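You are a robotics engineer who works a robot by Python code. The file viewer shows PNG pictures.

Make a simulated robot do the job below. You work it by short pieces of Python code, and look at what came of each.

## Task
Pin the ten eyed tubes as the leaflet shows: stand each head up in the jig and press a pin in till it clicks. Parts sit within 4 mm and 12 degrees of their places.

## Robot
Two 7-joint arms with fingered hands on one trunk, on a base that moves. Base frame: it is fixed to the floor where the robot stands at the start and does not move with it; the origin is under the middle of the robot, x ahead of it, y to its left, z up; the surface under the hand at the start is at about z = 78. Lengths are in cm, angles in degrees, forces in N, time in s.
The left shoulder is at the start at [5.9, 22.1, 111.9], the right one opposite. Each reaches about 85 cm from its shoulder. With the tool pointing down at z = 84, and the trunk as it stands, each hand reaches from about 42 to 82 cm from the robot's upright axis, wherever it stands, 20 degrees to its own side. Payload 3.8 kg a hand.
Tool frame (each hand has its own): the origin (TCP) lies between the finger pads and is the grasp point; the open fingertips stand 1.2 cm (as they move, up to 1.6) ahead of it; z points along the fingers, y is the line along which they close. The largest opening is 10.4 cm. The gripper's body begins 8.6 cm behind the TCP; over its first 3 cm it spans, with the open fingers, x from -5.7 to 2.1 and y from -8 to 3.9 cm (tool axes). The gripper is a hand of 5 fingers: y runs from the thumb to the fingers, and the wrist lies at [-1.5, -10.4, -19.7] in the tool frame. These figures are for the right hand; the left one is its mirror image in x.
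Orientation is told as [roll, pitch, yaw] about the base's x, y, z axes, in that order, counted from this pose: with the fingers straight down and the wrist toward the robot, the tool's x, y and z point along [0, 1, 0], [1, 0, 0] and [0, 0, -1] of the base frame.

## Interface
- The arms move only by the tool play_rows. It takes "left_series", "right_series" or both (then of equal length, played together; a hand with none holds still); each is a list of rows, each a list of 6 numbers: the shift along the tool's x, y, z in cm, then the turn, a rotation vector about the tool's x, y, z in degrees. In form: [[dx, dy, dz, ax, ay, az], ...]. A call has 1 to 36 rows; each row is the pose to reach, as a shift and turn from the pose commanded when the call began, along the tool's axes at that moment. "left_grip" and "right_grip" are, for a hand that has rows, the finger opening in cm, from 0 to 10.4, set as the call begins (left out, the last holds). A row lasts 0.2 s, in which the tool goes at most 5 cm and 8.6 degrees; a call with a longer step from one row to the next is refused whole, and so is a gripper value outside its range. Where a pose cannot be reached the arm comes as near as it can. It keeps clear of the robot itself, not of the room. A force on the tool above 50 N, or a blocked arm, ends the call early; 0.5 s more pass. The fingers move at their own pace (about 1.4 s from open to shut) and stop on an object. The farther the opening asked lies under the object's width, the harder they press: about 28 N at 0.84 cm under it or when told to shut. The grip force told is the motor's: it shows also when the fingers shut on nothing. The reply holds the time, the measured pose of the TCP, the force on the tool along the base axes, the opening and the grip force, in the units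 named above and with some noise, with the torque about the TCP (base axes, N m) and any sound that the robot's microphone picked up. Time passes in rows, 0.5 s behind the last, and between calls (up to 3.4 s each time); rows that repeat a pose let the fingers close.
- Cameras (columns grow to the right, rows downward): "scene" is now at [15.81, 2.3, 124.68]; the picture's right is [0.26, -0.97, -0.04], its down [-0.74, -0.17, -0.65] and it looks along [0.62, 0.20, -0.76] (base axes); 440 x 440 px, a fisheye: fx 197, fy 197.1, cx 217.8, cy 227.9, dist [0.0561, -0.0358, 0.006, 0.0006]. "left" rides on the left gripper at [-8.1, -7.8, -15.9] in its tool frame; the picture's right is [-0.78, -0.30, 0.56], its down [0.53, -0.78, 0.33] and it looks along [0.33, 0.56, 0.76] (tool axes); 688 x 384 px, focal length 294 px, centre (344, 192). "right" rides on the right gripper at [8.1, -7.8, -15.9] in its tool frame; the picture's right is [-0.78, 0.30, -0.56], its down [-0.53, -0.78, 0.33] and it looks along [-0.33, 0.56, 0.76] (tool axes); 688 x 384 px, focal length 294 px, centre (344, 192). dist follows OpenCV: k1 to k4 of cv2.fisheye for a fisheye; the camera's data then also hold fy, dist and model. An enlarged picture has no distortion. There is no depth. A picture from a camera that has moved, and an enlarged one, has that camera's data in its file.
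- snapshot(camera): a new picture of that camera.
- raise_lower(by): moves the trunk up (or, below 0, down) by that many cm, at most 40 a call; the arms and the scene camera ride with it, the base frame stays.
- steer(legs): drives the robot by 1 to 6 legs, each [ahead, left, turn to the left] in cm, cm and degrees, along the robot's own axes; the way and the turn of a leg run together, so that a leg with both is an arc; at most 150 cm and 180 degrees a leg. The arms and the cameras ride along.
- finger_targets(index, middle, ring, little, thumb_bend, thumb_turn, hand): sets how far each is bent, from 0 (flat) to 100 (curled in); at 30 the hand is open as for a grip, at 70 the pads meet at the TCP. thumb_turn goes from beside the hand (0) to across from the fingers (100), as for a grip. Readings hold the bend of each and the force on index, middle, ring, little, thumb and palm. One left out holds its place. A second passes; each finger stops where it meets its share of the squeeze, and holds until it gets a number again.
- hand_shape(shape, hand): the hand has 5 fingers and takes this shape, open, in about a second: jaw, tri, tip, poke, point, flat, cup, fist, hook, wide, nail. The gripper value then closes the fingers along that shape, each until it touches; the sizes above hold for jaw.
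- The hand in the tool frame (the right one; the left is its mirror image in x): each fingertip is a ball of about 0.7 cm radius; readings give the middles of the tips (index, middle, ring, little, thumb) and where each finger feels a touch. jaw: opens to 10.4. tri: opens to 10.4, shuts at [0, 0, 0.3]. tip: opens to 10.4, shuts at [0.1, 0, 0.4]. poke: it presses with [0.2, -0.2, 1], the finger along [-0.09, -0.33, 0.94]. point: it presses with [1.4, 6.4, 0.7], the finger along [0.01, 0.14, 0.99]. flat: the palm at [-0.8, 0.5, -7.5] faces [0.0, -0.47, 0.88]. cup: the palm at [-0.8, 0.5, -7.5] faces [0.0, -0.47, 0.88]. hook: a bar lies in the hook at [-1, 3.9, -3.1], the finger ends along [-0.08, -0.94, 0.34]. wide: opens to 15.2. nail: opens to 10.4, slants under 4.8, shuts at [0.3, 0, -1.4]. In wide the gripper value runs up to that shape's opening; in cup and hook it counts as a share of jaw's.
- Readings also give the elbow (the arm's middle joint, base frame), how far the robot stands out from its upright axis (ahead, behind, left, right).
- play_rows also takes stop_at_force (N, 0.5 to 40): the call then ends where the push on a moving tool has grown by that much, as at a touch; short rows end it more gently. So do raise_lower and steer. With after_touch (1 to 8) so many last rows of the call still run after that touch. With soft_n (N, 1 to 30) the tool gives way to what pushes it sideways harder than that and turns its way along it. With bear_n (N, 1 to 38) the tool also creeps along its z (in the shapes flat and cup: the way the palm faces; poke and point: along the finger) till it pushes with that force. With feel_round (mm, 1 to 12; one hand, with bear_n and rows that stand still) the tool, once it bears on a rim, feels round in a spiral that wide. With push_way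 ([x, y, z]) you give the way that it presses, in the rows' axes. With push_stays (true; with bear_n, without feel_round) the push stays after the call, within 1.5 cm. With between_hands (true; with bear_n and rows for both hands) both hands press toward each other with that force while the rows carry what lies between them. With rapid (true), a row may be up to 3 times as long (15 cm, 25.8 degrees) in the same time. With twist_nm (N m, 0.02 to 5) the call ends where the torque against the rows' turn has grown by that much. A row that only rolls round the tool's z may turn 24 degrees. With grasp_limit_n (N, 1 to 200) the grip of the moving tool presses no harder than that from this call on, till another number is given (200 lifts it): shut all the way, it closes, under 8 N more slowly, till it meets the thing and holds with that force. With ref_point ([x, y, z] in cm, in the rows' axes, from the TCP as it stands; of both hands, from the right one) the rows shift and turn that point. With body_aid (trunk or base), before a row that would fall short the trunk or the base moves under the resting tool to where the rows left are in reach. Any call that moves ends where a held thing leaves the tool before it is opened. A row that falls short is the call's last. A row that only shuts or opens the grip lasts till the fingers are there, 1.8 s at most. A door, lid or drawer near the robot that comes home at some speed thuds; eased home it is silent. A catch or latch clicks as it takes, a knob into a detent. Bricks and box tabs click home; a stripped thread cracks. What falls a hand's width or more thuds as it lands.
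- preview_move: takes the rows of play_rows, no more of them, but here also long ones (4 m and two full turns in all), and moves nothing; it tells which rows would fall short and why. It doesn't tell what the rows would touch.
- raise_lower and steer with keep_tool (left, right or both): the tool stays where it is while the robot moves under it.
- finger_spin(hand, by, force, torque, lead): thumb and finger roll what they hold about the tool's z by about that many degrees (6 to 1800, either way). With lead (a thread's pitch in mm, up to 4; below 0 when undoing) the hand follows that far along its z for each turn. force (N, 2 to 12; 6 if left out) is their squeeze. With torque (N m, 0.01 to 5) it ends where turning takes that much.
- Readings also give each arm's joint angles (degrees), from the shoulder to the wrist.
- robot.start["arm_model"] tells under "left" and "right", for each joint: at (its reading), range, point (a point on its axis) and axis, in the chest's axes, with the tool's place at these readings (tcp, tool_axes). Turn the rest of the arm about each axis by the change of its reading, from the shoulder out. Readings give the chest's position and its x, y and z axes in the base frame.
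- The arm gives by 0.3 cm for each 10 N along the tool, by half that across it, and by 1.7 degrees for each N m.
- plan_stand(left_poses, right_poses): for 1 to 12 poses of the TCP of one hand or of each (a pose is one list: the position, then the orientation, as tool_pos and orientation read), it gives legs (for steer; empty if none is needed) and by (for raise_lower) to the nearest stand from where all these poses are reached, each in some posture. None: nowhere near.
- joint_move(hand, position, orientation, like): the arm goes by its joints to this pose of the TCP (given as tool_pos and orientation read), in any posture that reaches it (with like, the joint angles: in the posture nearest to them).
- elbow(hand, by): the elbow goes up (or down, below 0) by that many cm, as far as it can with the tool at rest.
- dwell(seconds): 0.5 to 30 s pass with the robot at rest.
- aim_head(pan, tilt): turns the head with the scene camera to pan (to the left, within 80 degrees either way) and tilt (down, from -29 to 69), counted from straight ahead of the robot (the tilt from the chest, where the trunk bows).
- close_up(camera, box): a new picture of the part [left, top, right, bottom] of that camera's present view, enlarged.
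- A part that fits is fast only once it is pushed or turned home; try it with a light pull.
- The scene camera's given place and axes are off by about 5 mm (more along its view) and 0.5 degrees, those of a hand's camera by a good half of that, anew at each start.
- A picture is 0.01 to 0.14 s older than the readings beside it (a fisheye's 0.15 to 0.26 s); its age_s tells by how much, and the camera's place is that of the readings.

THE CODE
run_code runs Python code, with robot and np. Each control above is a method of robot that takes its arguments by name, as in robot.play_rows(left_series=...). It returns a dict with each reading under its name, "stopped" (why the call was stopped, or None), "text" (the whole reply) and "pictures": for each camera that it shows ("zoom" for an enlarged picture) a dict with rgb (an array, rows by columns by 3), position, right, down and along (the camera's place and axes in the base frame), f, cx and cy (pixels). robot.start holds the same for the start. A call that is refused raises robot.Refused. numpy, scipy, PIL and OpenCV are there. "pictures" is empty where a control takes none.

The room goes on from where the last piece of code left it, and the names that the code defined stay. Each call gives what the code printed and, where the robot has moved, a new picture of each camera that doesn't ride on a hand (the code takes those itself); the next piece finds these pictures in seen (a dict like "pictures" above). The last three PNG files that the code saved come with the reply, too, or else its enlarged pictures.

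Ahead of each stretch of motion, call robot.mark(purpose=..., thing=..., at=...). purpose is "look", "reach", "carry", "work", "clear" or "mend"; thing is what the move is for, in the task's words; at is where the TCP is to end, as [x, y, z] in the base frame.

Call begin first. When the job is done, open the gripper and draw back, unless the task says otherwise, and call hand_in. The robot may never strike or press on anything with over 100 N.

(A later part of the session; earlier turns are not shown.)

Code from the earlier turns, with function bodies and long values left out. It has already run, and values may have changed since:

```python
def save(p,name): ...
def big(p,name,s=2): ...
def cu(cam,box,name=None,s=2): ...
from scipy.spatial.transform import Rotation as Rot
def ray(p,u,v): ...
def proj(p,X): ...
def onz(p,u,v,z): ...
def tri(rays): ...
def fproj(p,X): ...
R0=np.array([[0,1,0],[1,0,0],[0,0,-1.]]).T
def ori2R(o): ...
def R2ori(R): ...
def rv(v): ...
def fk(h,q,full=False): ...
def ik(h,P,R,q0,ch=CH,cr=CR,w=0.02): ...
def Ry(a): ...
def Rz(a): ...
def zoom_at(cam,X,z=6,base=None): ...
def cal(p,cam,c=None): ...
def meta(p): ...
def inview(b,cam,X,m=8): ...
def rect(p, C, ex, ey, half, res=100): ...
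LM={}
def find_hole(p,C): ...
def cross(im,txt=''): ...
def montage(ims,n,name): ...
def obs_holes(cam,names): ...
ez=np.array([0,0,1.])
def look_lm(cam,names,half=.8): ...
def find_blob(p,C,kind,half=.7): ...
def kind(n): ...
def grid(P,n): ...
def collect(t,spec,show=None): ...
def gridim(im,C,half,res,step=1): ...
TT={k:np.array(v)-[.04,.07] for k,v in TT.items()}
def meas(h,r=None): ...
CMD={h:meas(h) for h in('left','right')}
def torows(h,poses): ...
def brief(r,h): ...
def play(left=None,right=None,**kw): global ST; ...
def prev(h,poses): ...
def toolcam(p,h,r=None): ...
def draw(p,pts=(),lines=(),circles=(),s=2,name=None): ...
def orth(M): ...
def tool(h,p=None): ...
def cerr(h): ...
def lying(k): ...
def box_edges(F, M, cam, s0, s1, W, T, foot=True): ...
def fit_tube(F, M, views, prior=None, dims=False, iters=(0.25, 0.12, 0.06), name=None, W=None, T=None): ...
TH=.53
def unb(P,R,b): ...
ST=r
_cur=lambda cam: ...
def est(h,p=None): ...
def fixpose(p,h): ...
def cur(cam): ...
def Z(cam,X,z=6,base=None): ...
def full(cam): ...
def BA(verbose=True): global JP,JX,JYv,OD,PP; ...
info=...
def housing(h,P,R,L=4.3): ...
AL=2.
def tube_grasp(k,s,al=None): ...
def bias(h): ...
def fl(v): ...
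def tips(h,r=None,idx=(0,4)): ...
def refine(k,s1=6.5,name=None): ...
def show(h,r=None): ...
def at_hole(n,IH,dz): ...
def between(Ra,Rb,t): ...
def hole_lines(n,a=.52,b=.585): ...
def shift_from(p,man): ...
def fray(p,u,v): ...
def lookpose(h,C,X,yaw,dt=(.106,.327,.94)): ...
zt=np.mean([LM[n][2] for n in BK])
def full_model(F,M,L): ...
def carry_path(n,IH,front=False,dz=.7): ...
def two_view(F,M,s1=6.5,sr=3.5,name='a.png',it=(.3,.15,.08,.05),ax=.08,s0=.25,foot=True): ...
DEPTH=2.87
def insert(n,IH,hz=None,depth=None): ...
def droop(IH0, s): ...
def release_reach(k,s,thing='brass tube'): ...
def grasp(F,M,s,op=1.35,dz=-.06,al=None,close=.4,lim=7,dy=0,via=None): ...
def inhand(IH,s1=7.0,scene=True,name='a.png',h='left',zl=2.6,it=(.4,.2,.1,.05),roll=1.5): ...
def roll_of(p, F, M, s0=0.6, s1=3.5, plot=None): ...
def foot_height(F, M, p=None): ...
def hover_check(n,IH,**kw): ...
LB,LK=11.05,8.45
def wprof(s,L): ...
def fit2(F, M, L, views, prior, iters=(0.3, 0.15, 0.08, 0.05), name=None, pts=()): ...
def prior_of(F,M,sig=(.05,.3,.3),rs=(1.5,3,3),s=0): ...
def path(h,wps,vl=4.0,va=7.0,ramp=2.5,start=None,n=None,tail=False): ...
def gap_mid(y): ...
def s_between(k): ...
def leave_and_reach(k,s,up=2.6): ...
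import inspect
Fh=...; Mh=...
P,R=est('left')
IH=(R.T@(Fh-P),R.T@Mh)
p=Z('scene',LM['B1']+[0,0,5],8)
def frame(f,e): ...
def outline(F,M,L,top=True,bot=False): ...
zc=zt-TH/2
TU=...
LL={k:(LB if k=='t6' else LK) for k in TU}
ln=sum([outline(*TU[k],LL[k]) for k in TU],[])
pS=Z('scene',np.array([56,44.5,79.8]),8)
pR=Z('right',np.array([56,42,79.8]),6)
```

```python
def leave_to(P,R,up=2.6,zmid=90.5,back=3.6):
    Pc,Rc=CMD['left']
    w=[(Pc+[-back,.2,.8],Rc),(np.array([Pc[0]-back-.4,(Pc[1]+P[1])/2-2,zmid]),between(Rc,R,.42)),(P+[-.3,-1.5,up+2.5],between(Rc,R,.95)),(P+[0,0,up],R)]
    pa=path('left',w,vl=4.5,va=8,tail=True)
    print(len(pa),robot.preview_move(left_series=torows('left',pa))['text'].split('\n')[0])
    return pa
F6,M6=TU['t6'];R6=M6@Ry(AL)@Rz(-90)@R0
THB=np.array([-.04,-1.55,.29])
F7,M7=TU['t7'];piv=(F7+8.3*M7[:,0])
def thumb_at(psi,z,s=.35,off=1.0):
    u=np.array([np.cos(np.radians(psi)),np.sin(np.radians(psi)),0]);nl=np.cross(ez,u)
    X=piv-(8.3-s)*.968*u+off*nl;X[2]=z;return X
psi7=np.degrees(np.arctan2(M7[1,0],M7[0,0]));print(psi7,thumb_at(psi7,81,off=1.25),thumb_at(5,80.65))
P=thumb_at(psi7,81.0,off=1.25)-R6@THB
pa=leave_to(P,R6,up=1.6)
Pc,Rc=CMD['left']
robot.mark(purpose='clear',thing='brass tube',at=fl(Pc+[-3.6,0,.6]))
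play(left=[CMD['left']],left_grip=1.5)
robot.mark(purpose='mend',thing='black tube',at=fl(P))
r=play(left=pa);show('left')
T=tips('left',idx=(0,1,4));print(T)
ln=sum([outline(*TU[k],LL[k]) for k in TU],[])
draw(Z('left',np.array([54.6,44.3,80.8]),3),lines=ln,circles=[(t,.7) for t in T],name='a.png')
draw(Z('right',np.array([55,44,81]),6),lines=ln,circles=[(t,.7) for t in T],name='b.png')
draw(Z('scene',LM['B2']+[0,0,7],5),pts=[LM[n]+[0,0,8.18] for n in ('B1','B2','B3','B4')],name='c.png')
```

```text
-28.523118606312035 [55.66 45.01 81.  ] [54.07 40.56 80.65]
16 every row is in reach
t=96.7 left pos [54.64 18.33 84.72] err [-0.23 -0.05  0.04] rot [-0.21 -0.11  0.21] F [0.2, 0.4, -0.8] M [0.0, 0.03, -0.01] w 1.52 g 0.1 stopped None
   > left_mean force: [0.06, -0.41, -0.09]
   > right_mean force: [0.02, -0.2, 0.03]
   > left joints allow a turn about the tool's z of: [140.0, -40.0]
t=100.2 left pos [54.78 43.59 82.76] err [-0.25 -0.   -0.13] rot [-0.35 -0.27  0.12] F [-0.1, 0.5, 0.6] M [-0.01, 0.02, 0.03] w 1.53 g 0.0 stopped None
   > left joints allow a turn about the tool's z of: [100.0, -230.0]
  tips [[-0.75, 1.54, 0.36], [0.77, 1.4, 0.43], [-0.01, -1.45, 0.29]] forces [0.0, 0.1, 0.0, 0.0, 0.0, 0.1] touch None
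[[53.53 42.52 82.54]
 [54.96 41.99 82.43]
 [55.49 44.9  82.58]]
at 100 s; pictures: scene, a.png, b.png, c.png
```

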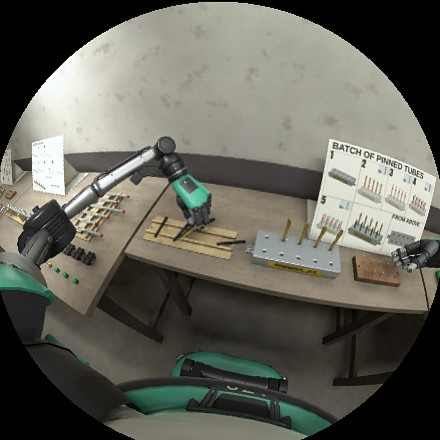

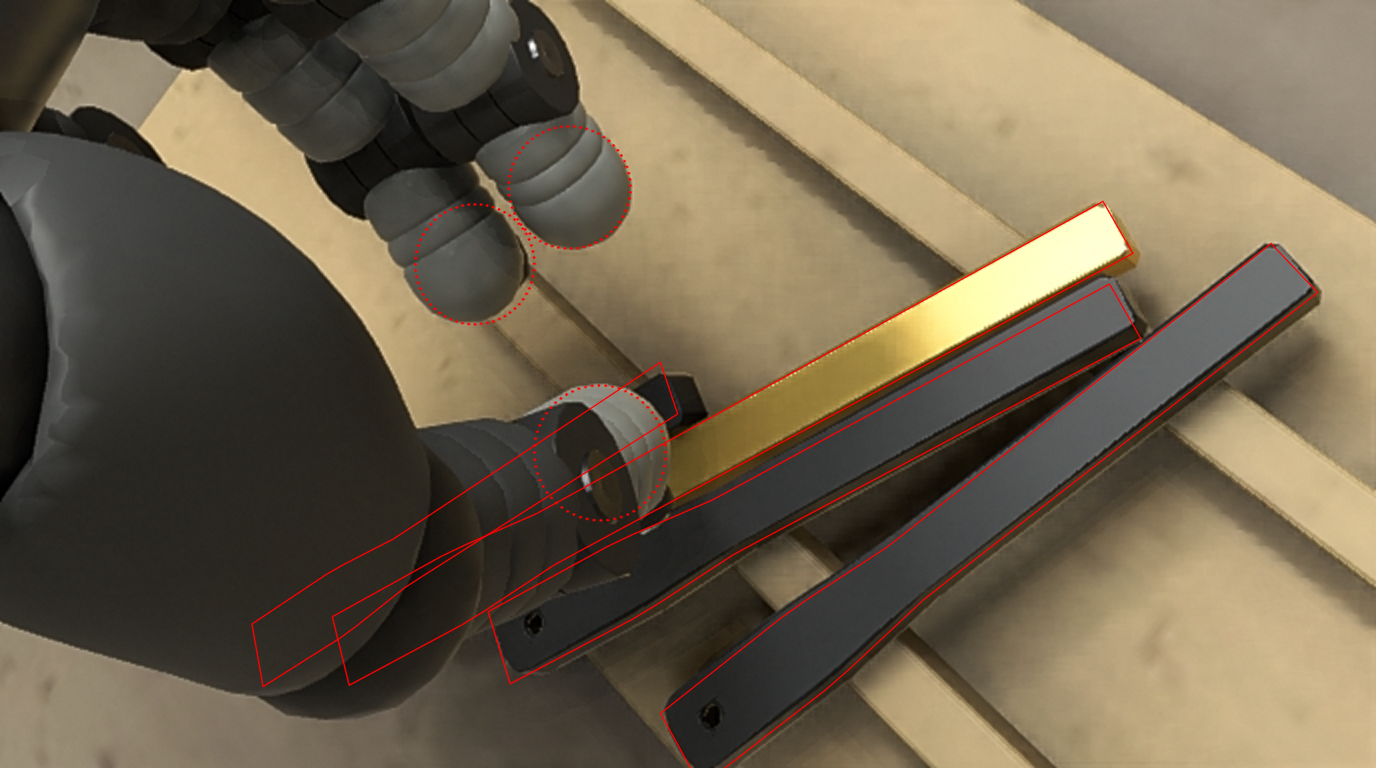

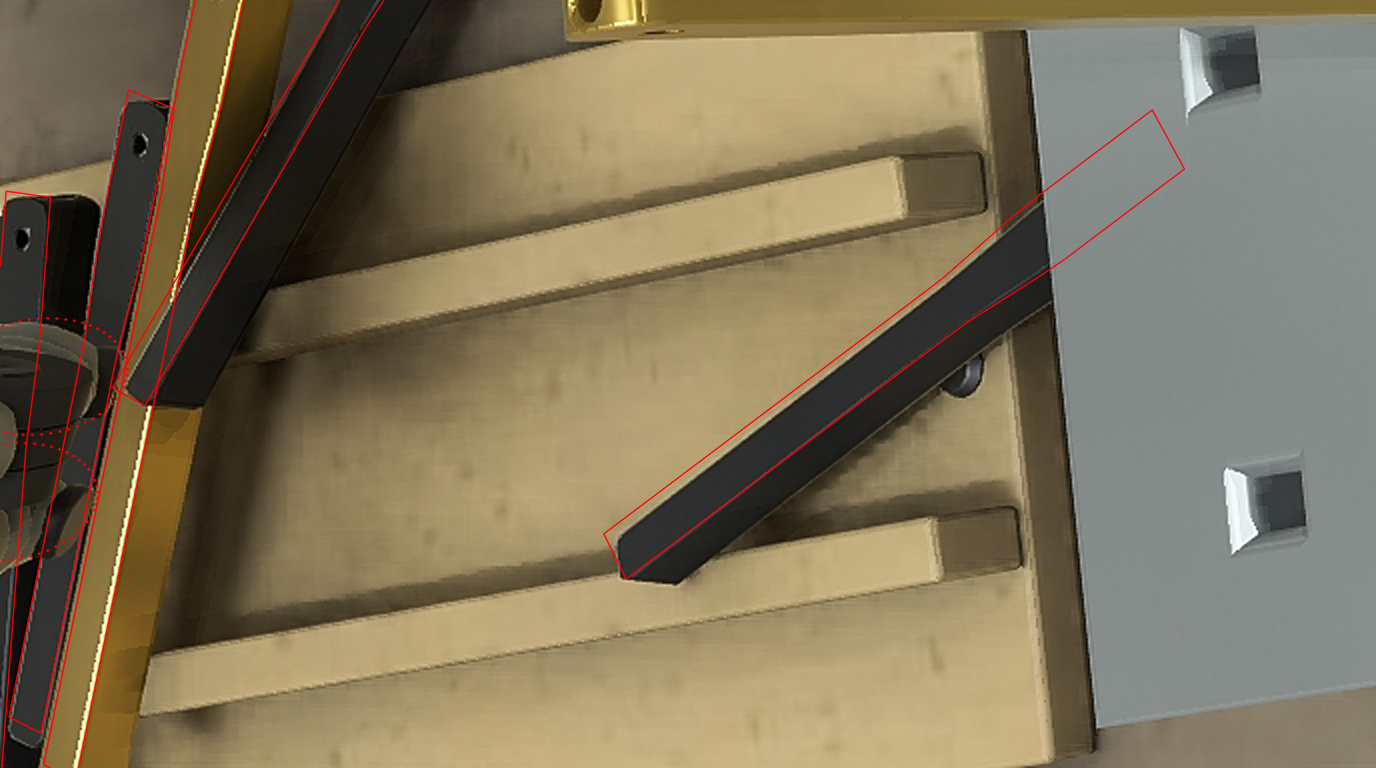

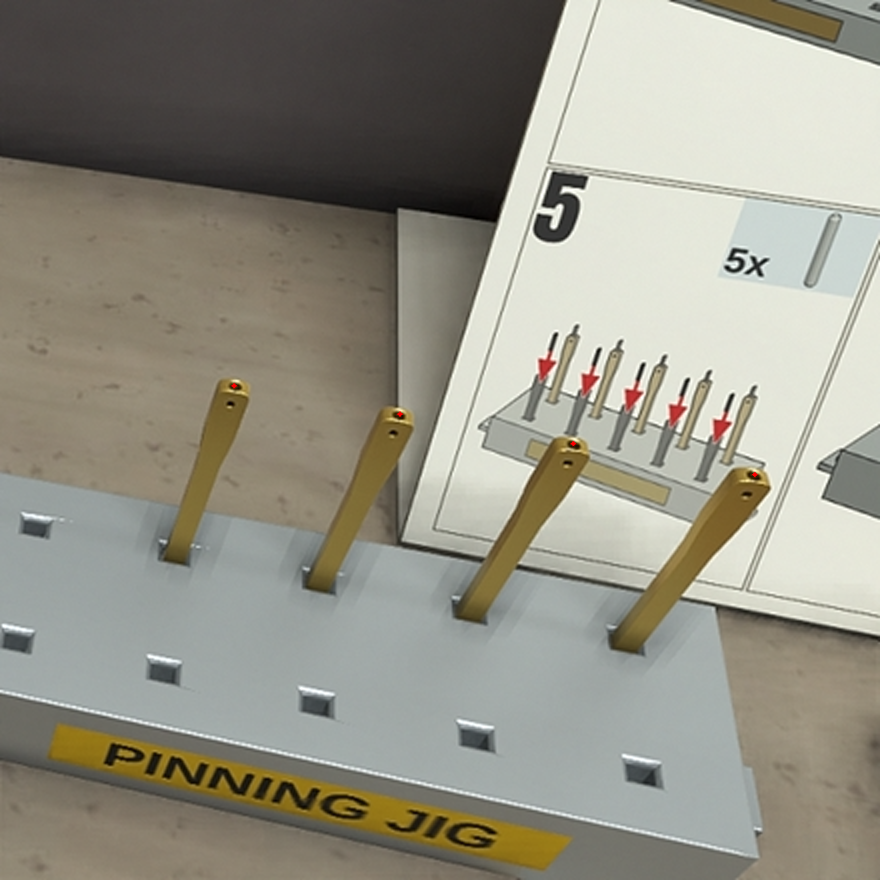

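```python
b=bias('left');print(b[0])
THB=np.array([-.02,-1.47,.29])
seq=[(psi7,81.5,1.25),(psi7,81.0,1.2),(psi7,80.97,.8),(psi7+4,80.97,.85),(psi7+9,80.9,.87),(psi7+15,80.72,.92),(psi7+22,80.68,.95),(psi7+29,80.68,.97),(psi7+34,80.68,.98),(psi7+36,80.68,.98)]
pa=[unb(thumb_at(a,z,s=.3,off=o)-R6@THB,R6,b) for a,z,o in seq]
for p,_ in pa: print(p,end=' ')
robot.mark(purpose='mend',thing='black tube',at=fl(pa[-1][0]))
r=play(left=pa,stop_at_force=4);show('left')
T=tips('left',idx=(0,1,4));print(T)
ln=sum([outline(*TU[k],LL[k]) for k in TU],[])
draw(Z('left',np.array([55.6,42.3,80.3]),2.2),lines=ln,circles=[(t,.7) for t in T],name='a.png')
draw(Z('scene',np.array([56,42,80]),7),lines=ln,circles=[(t,.7) for t in T],name='b.png')
```

```text
[-0.15 -0.01 -0.02]
[55.15 43.71 81.81] [55.13 43.66 81.31] [54.94 43.31 81.28] [54.67 42.9  81.28] [54.35 42.32 81.21] [54.05 41.62 81.03] [53.78 40.73 80.99] [53.61 39.82 80.99] [53.56 39.15 80.99] [53.56 38.87 80.99] t=103.4 left pos [53.4  38.87 80.89] err [-0.16 -0.   -0.1 ] rot [-0.11 -0.24 -0.16] F [0.8, -0.3, 1.0] M [0.04, 0.01, 0.02] w 1.77 g 0.0 stopped None
   > left joints allow a turn about the tool's z of: [110.0, -220.0]
  tips [[-0.75, 1.54, 0.36], [0.77, 1.4, 0.43], [-0.04, -1.42, 0.14]] forces [0.1, 0.1, 0.0, 0.1, 0.2, 0.0] touch None
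[[52.06 37.8  80.59]
 [53.49 37.26 80.47]
 [54.   40.14 80.8 ]]
at 103 s; pictures: scene, a.png, b.png
```

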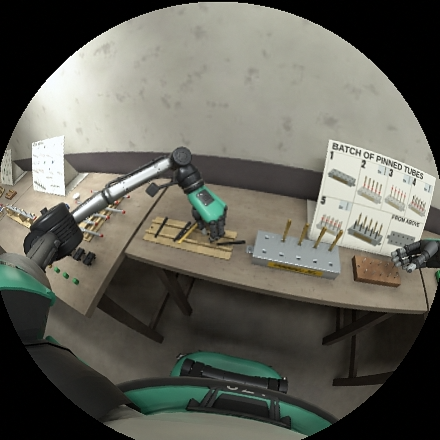

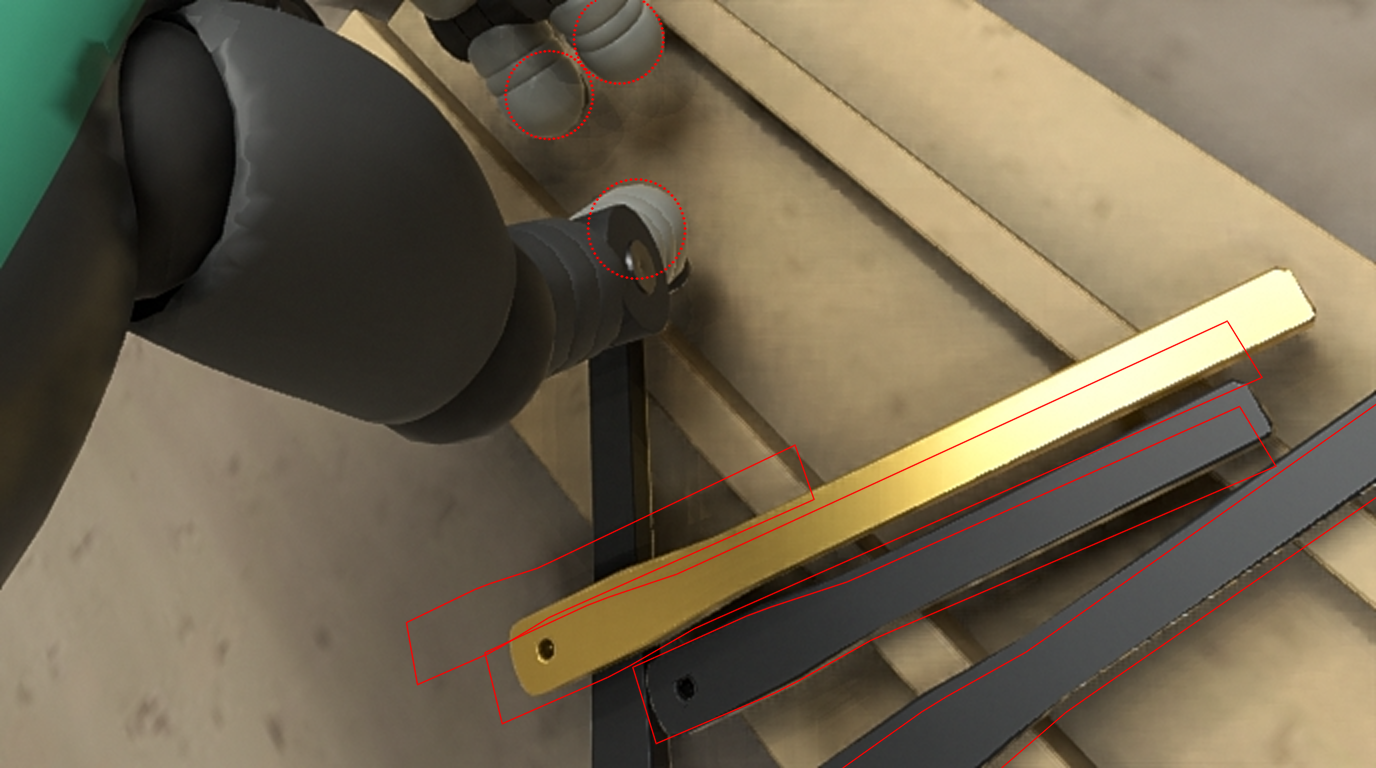

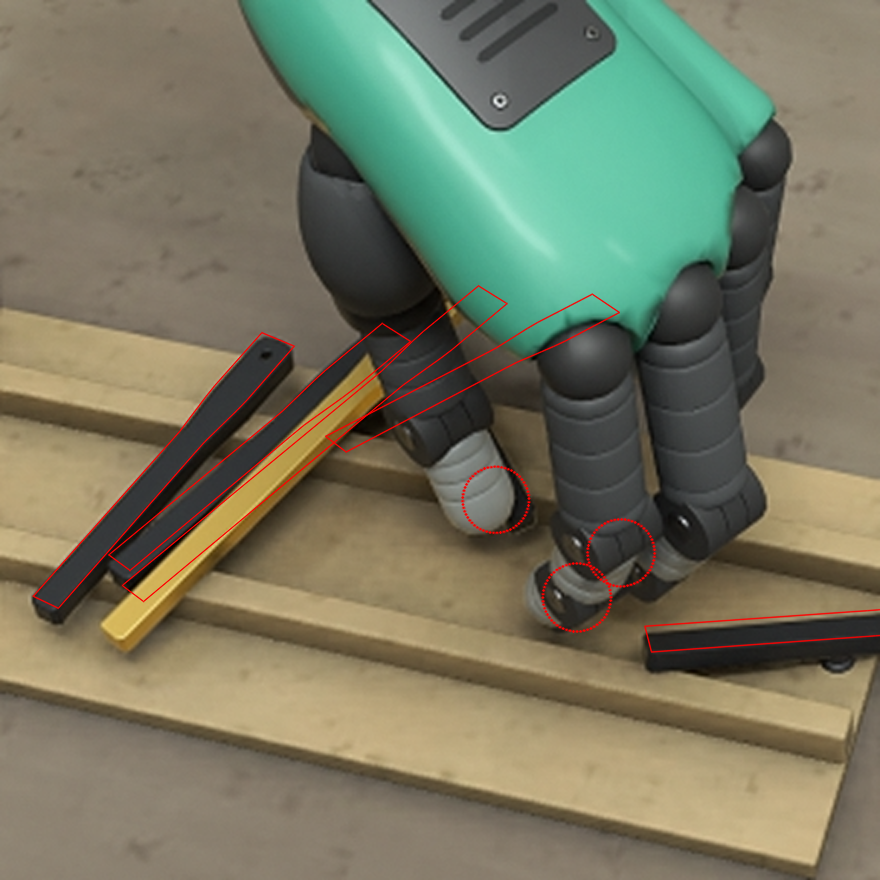

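```python
draw(Z('left',np.array([57.5,43.3,79.3]),2.0),circles=[(t,.7) for t in T],name='a.png')
draw(Z('right',np.array([56.5,41,80]),6),circles=[(t,.7) for t in T],name='b.png')
draw(Z('scene',np.array([56,42,80]),8),circles=[(t,.7) for t in T],name='c.png')
print(ST['text'])
```

```text
time: 103.4
left_tool_pos: [53.4, 38.87, 80.89]
left_orientation: [-2.1, 0.2, -116.0]
left_ft_force: [0.8, -0.3, 1.0]
left_moment: [0.04, 0.01, 0.02]
left_gripper_width: 1.77
left_grip_force: 0.0
left_shape: tri
left_bend: [64.0, 64.0, 95.0, 96.0, 63.0, 100.0]
left_finger forces: [0.1, 0.1, 0.0, 0.1, 0.2, 0.0]
left_fingertips: [[-0.75, 1.54, 0.36], [0.77, 1.4, 0.43], [2.5, -0.69, -5.58], [3.69, -0.79, -6.21], [-0.04, -1.42, 0.14]]
left_joint angles: [69.0, 43.5, -64.2, 83.4, 104.5, -87.0, -81.3]
left_elbow: [31.33, 63.64, 101.27]
right_tool_pos: [47.11, -11.21, 92.07]
right_orientation: [42.6, 36.5, -20.8]
right_ft_force: [-0.6, 0.0, 0.4]
right_moment: [0.0, 0.04, -0.02]
right_gripper_width: 10.38
right_grip_force: 0.0
right_shape: jaw
right_bend: [30.0, 30.0, 30.0, 30.0, 30.0, 97.0]
right_finger forces: [0.0, 0.1, 0.0, 0.0, 0.1, 0.1]
right_fingertips: [[0.59, 5.81, 0.27], [-1.05, 5.93, 0.39], [-2.77, 5.92, 0.0], [-4.23, 5.66, -1.86], [0.1, -5.91, 0.19]]
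right_joint angles: [63.8, 101.1, -63.2, 110.8, -59.5, 57.1, -132.4]
right_elbow: [9.36, -27.65, 114.84]
left joints allow a turn about the tool's z of: [110.0, -220.0]
trunk travel left (down, up): [-20.1, 25.6]
robot x, y, heading: [4.82, 23.08, 0.0]
stands out: [60.7, 36.2, 48.0, 57.2]
chest position: [6.91, 23.37, 112.57]
chest axes: [[0.9852, 0.0001, -0.1711], [-0.0001, 1.0, 0.0001], [0.1711, -0.0001, 0.9852]]
head pan, tilt: [15.0, 39.5]
at 103 s; pictures: a.png, b.png, c.png
```

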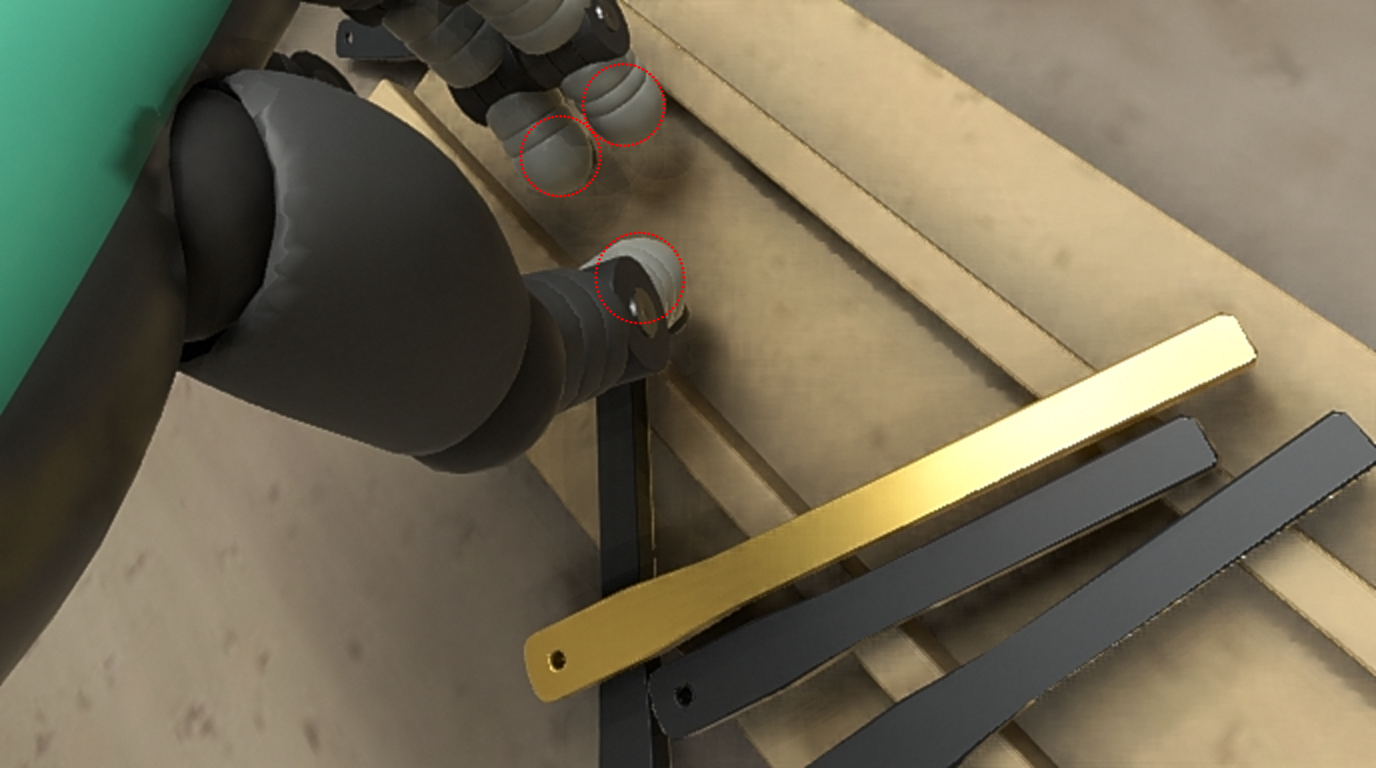

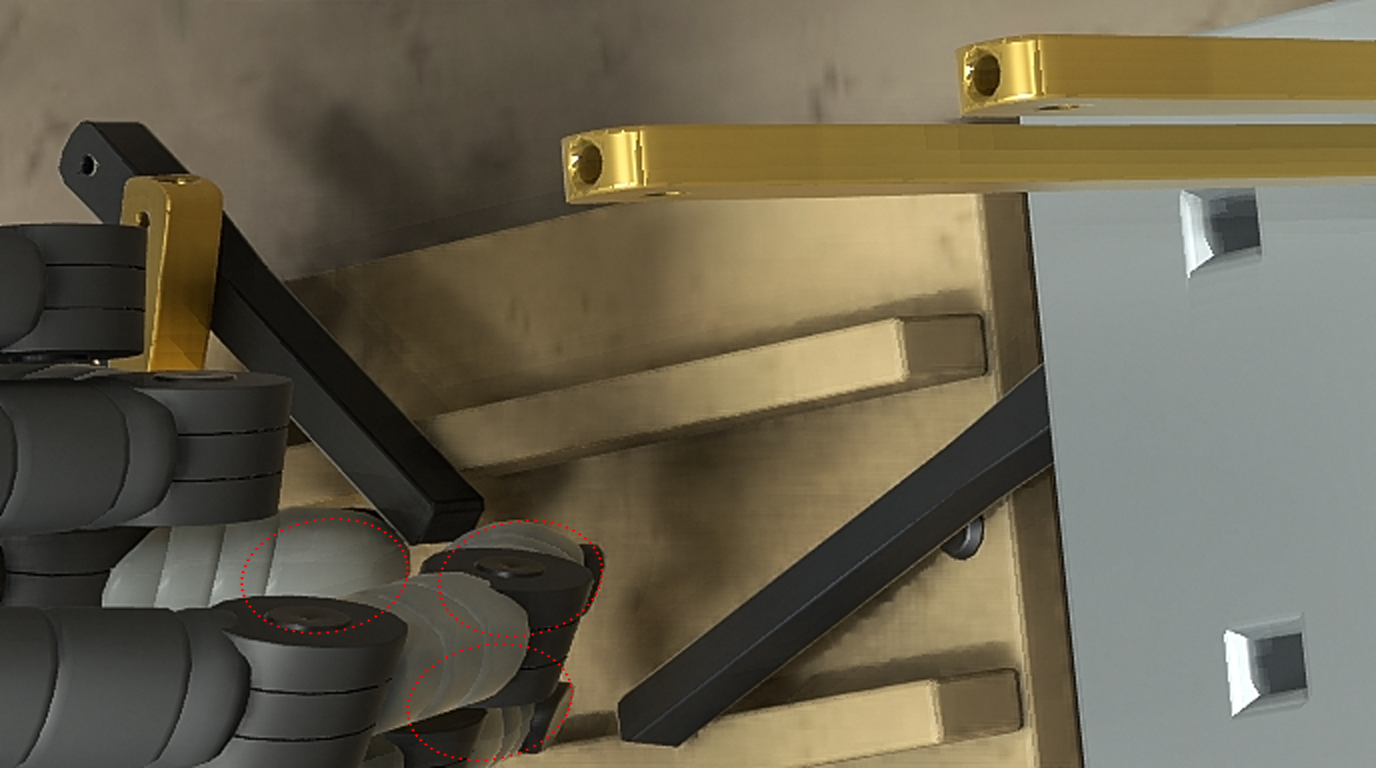

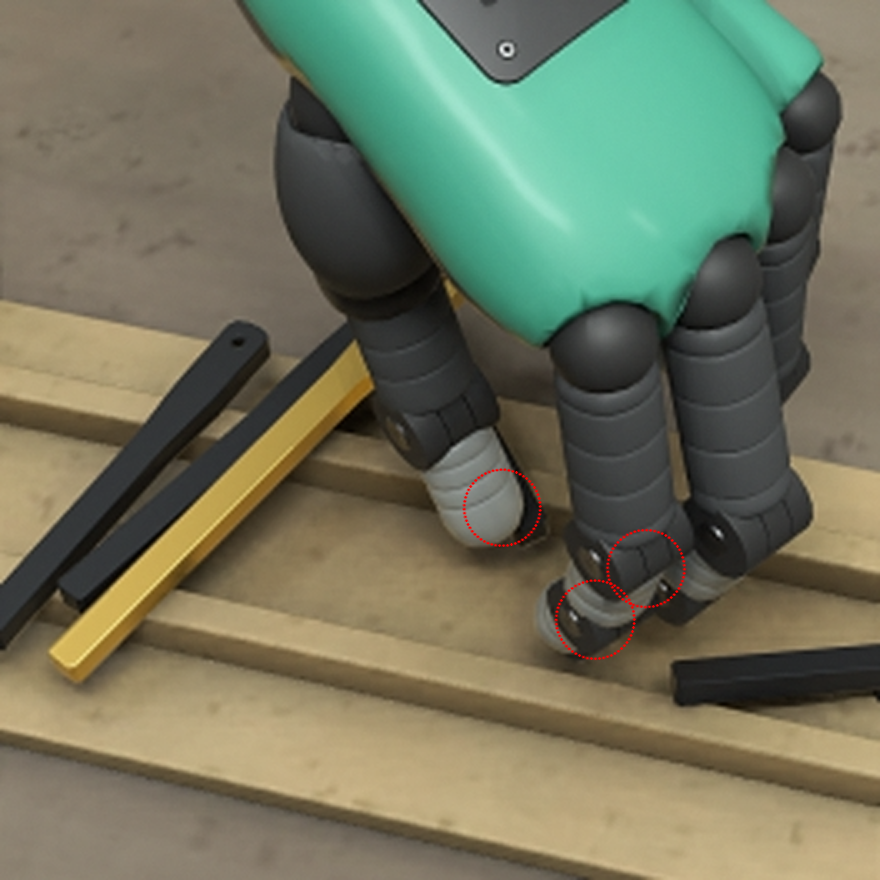

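```python
pL=Z('left',np.array([55,44,79.6]),1.7);pR=Z('right',np.array([56.5,41,80]),6);pS=Z('scene',np.array([54,45,80]),8)
pR2=Z('right',np.array([52,46,80]),6)
# rough points from the right picture (eye of t7) and the left picture
print(onz(pR,np.array([88,163])/2,78.68), onz(pR,np.array([146,217])/2,zt))
F6,M6=frame([49.45,47.05,zc],[59.0,42.65,zc])
prl=lambda F,M: (lambda F_,M_: np.r_[(F_-F)/[.4,.4,.005],np.degrees(Rot.from_matrix(M.T@M_).as_rotvec())/[.05,.05,3]])
F6,M6,w,t,info=fit_tube(F6,M6,[(pS,.3,6.5,True),(pL,.3,7.4,True)],prior=prl(F6,M6),iters=(.3,.15,.08));print(F6,M6[:,0],info)
F7,M7=frame([54.75,39.9,80.35],[59.9,45.6,78.42])
F7,M7=fit2(F7,M7,LK,[(pR,.3,4.6,None),(pL,2.2,3.6,None),(pL,6.2,7.5,None)],prior_of(F7,M7,sig=(.1,.4,.3),rs=(6,3,5)),iters=(.4,.25,.12,.06),pts=[(pR,[LK-.55,0,TH/2],np.array([88,163])/2,1)])
print(F7,M7)
TU['t6']=(F6,M6);TU['t7']=(F7,M7)
ln=sum([outline(*TU[k],LL[k]) for k in TU],[])
draw(pL,lines=ln,name='a.png');draw(pR,lines=ln,name='b.png');draw(pS,lines=ln,name='c.png')
```

```text
Traceback (most recent call last):
  File "code94", line 4, in <module>
    print(onz(pR,np.array([88,163])/2,78.68), onz(pR,np.array([146,217])/2,zt))
          ~~~^^^^^^^^^^^^^^^^^^^^^^^^^^^^^^^
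TypeError: onz() missing 1 required positional argument: 'z'
at 103 s; pictures: 733_zoom.png, 735_zoom.png, 737_zoom.png
```

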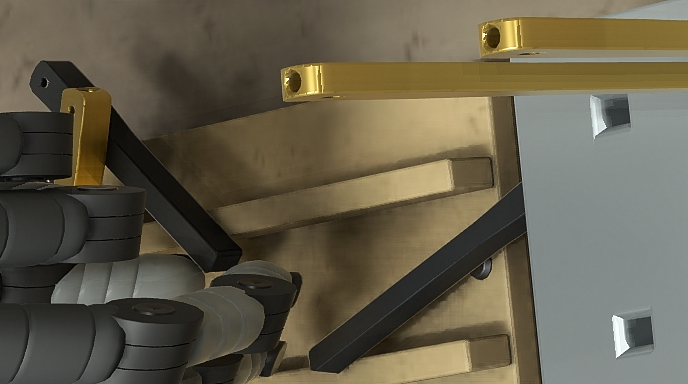

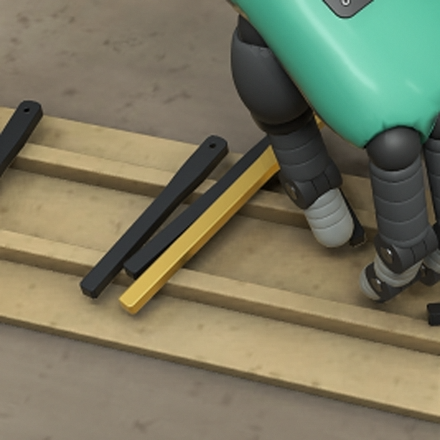

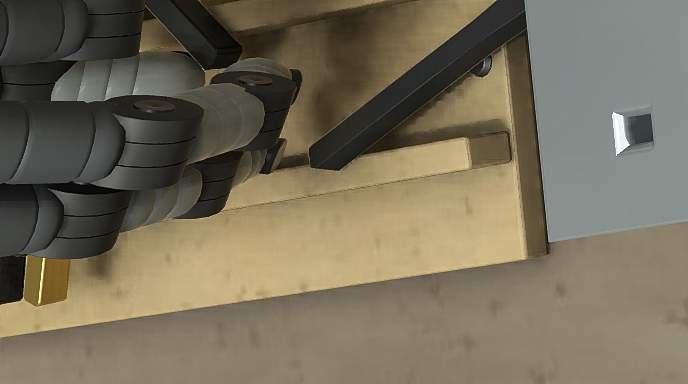

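```python
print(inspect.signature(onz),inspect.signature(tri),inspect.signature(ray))
print(onz(pR,44,81.5,78.68), onz(pR,73,108.5,zt))
F6,M6=frame([49.45,47.05,zc],[59.0,42.65,zc])
prl=lambda F,M: (lambda F_,M_: np.r_[(F_-F)/[.4,.4,.005],np.degrees(Rot.from_matrix(M.T@M_).as_rotvec())/[.05,.05,3]])
F6,M6,w,t,info=fit_tube(F6,M6,[(pS,.3,6.5,True),(pL,.3,7.4,True)],prior=prl(F6,M6),iters=(.3,.15,.08));print(F6,M6[:,0],info)
e7=onz(pR,44,81.5,78.68)
F7,M7=frame([54.75,39.9,80.35],e7-[0,0,.26])
F7,M7=fit2(F7,M7,LK,[(pR,.3,4.6,None),(pL,2.2,3.6,None),(pL,6.2,7.5,None)],prior_of(F7,M7,sig=(.1,.4,.3),rs=(6,3,5)),iters=(.4,.25,.12,.06),pts=[(pR,[LK-.55,0,TH/2],np.array([88,163])/2,1)])
print(F7,M7)
TU['t6']=(F6,M6);TU['t7']=(F7,M7)
ln=sum([outline(*TU[k],LL[k]) for k in TU],[])
draw(pL,lines=ln,name='a.png');draw(pR,lines=ln,name='b.png');draw(pS,lines=ln,name='c.png')
```

```text
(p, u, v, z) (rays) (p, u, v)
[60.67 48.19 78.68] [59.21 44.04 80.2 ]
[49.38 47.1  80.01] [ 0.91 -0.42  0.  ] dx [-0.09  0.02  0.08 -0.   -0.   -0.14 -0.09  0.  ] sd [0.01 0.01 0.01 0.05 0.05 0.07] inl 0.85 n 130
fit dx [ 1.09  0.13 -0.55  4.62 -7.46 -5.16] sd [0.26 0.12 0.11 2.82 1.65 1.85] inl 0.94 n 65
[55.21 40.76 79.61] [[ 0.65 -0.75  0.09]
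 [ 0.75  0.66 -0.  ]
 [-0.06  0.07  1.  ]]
at 103 s; pictures: a.png, b.png, c.png
```

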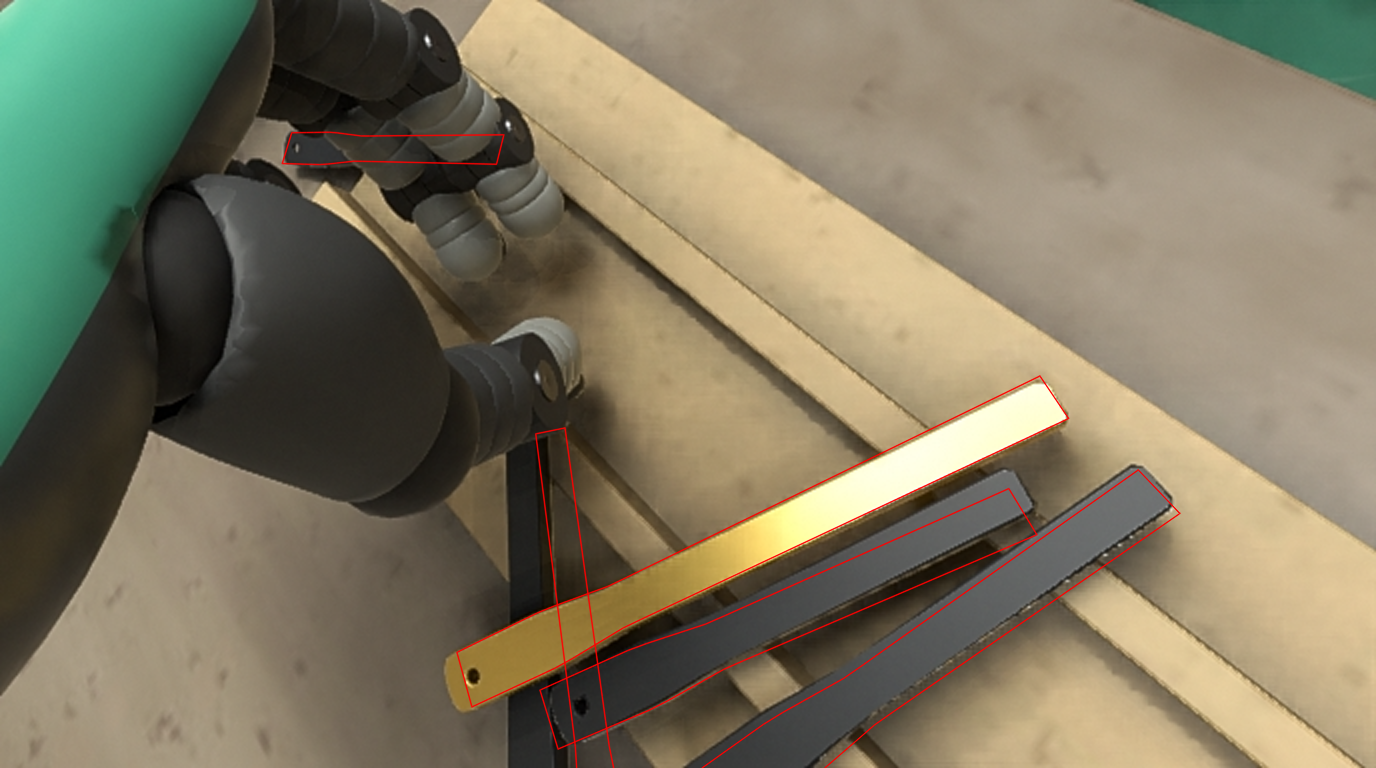

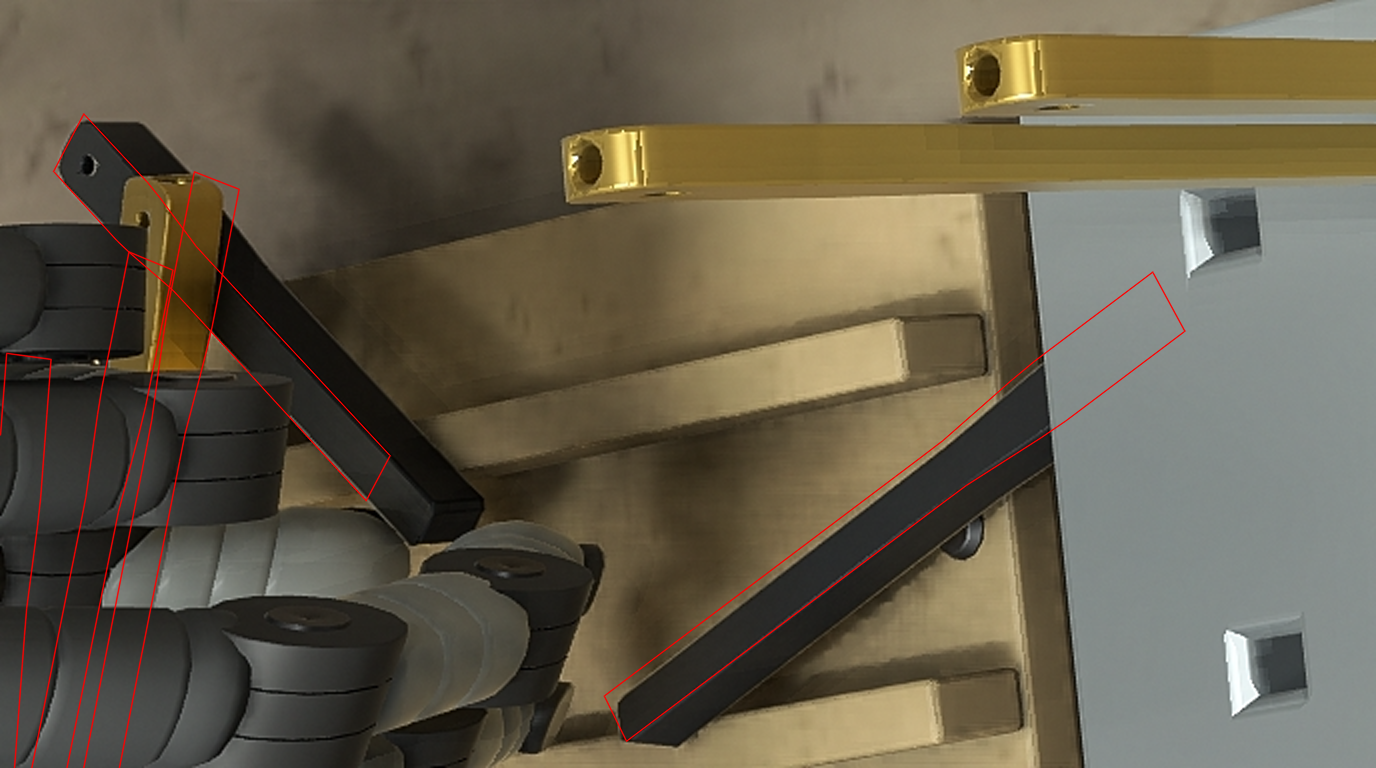

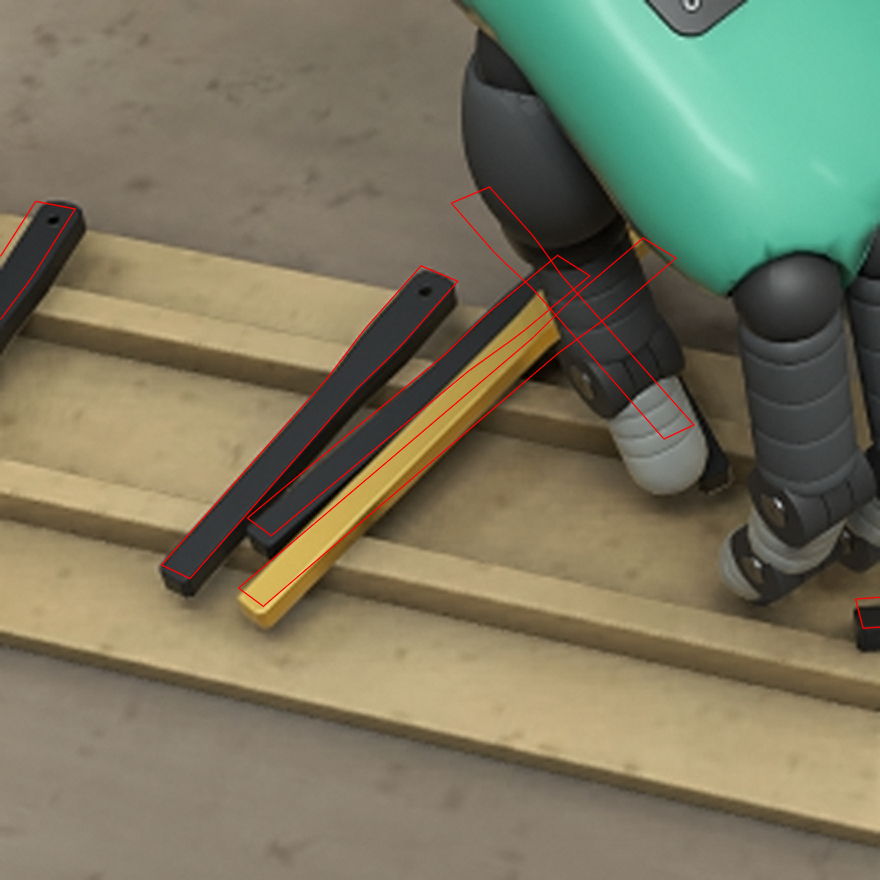

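```python
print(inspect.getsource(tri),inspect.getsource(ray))
print('t6 eye',tri([ray(pL,473/2,677/2),ray(pR,146/2,217/2)]))
pL2=Z('left',np.array([58.5,45,79.0]),1.5);draw(pL2,name='a.png')
pS2=Z('scene',np.array([55,41,80]),12);draw(pS2,name='b.png')
```

```text
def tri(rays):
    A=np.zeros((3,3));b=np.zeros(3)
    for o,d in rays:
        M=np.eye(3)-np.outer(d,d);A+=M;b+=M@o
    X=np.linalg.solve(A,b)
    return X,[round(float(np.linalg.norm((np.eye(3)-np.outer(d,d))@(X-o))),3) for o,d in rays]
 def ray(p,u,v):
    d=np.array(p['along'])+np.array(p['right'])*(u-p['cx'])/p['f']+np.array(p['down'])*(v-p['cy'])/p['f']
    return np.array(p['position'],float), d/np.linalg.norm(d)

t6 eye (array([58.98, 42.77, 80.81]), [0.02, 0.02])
at 103 s; pictures: a.png, b.png
```

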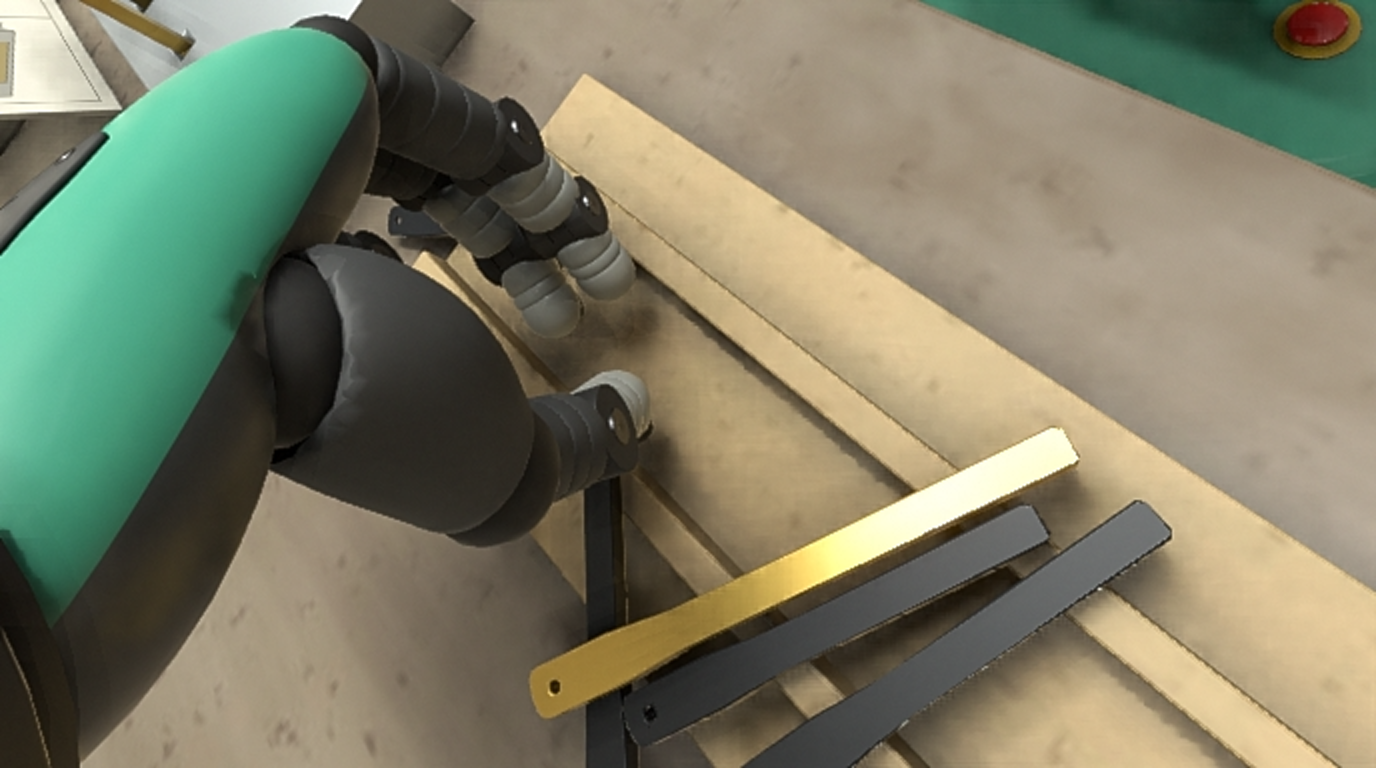

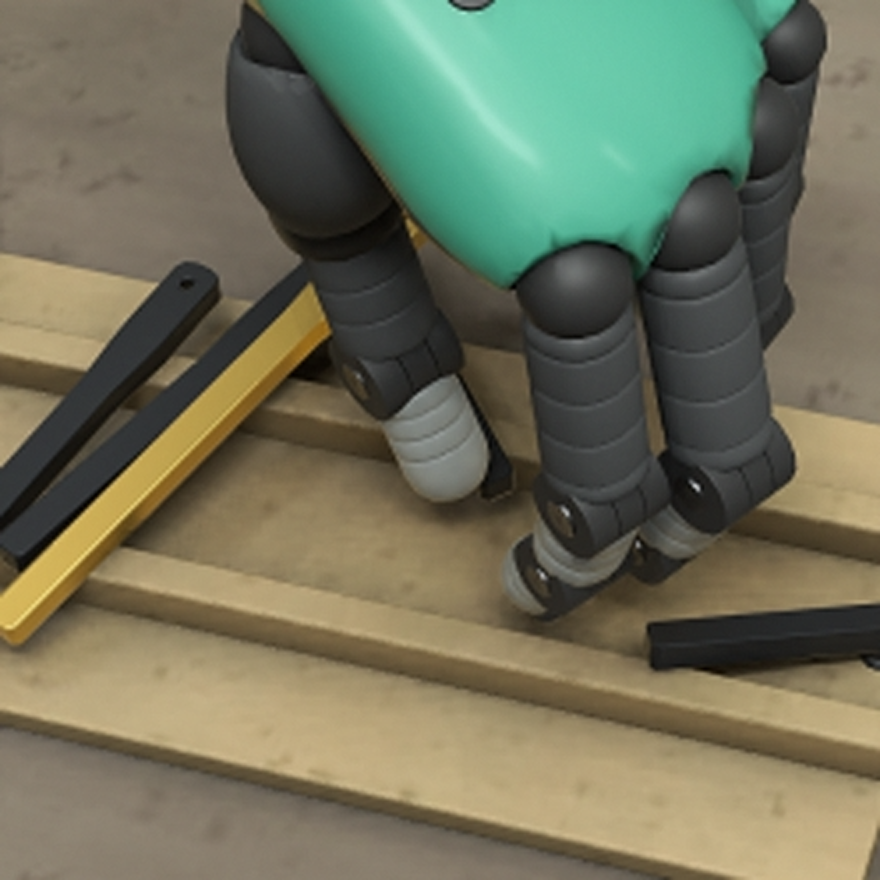

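```python
e7=onz(pR,44,81.5,80.2);f7=onz(pR,211,265,80.2);print(e7,f7,np.linalg.norm(e7-f7))
F7,M7=frame(f7-[0,0,.26],e7-[0,0,.26])
F7,M7=fit2(F7,M7,LK,[(pR,.3,4.2,None),(pL2,2.4,3.8,None),(pL2,6.0,6.6,None)],prior_of(F7,M7,sig=(.3,.4,.4),rs=(6,4,5)),iters=(.3,.2,.12,.06),pts=[(pR,[LK-.55,0,TH/2],np.array([88,163])/2,.5),(pR,[0,0,TH/2],np.array([211,265]),1)])
print(F7,M7,F7+LK*M7[:,0])
F6,M6=frame([49.45,47.05,79.8],np.array([58.98,42.77,80.55]))
F6,M6=fit2(F6,M6,LB,[(pS,.3,6.5,None),(pL,.3,7.4,None)],prior_of(F6,M6,sig=(.3,.4,.4),rs=(4,4,5)),iters=(.3,.15,.08),pts=[(pL,[LB-.55,0,TH/2],np.array([473,677])/2,.5),(pR,[LB-.55,0,TH/2],np.array([146,217])/2,1)]);print(F6,M6)
TU['t6']=(F6,M6);TU['t7']=(F7,M7)
ln=sum([outline(*TU[k],LL[k]) for k in TU],[])
T=tips('left',idx=(0,1,4));print(T, M7.T@(T[2]-F7))
draw(pL2,lines=ln,name='a.png');draw(pR,lines=ln,name='b.png');draw(pS,lines=ln,name='c.png')
```

```text
[60.12 45.06 80.2 ] [54.4  39.44 80.2 ] 8.019893010351689
fit dx [ 0.02 -0.09  0.07 -1.3   0.13  0.28] sd [0.03 0.01 0.01 1.84 0.18 0.2 ] inl 0.96 n 73
[54.48 39.39 80.01] [[ 0.71 -0.7  -0.01]
 [ 0.7   0.71  0.02]
 [-0.   -0.02  1.  ]] [60.47 45.34 79.99]
fit dx [ -0.28   0.     0.08 -10.72  -2.39  -0.05] sd [0.02 0.   0.02 0.49 0.24 0.06] inl 1.00 n 184
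[49.19 47.17 79.86] [[ 0.91  0.42 -0.03]
 [-0.4   0.89  0.22]
 [ 0.11 -0.19  0.98]]
[[52.06 37.8  80.59]
 [53.49 37.26 80.47]
 [54.   40.14 80.8 ]] [0.19 0.85 0.81]
at 103 s; pictures: a.png, b.png, c.png
```

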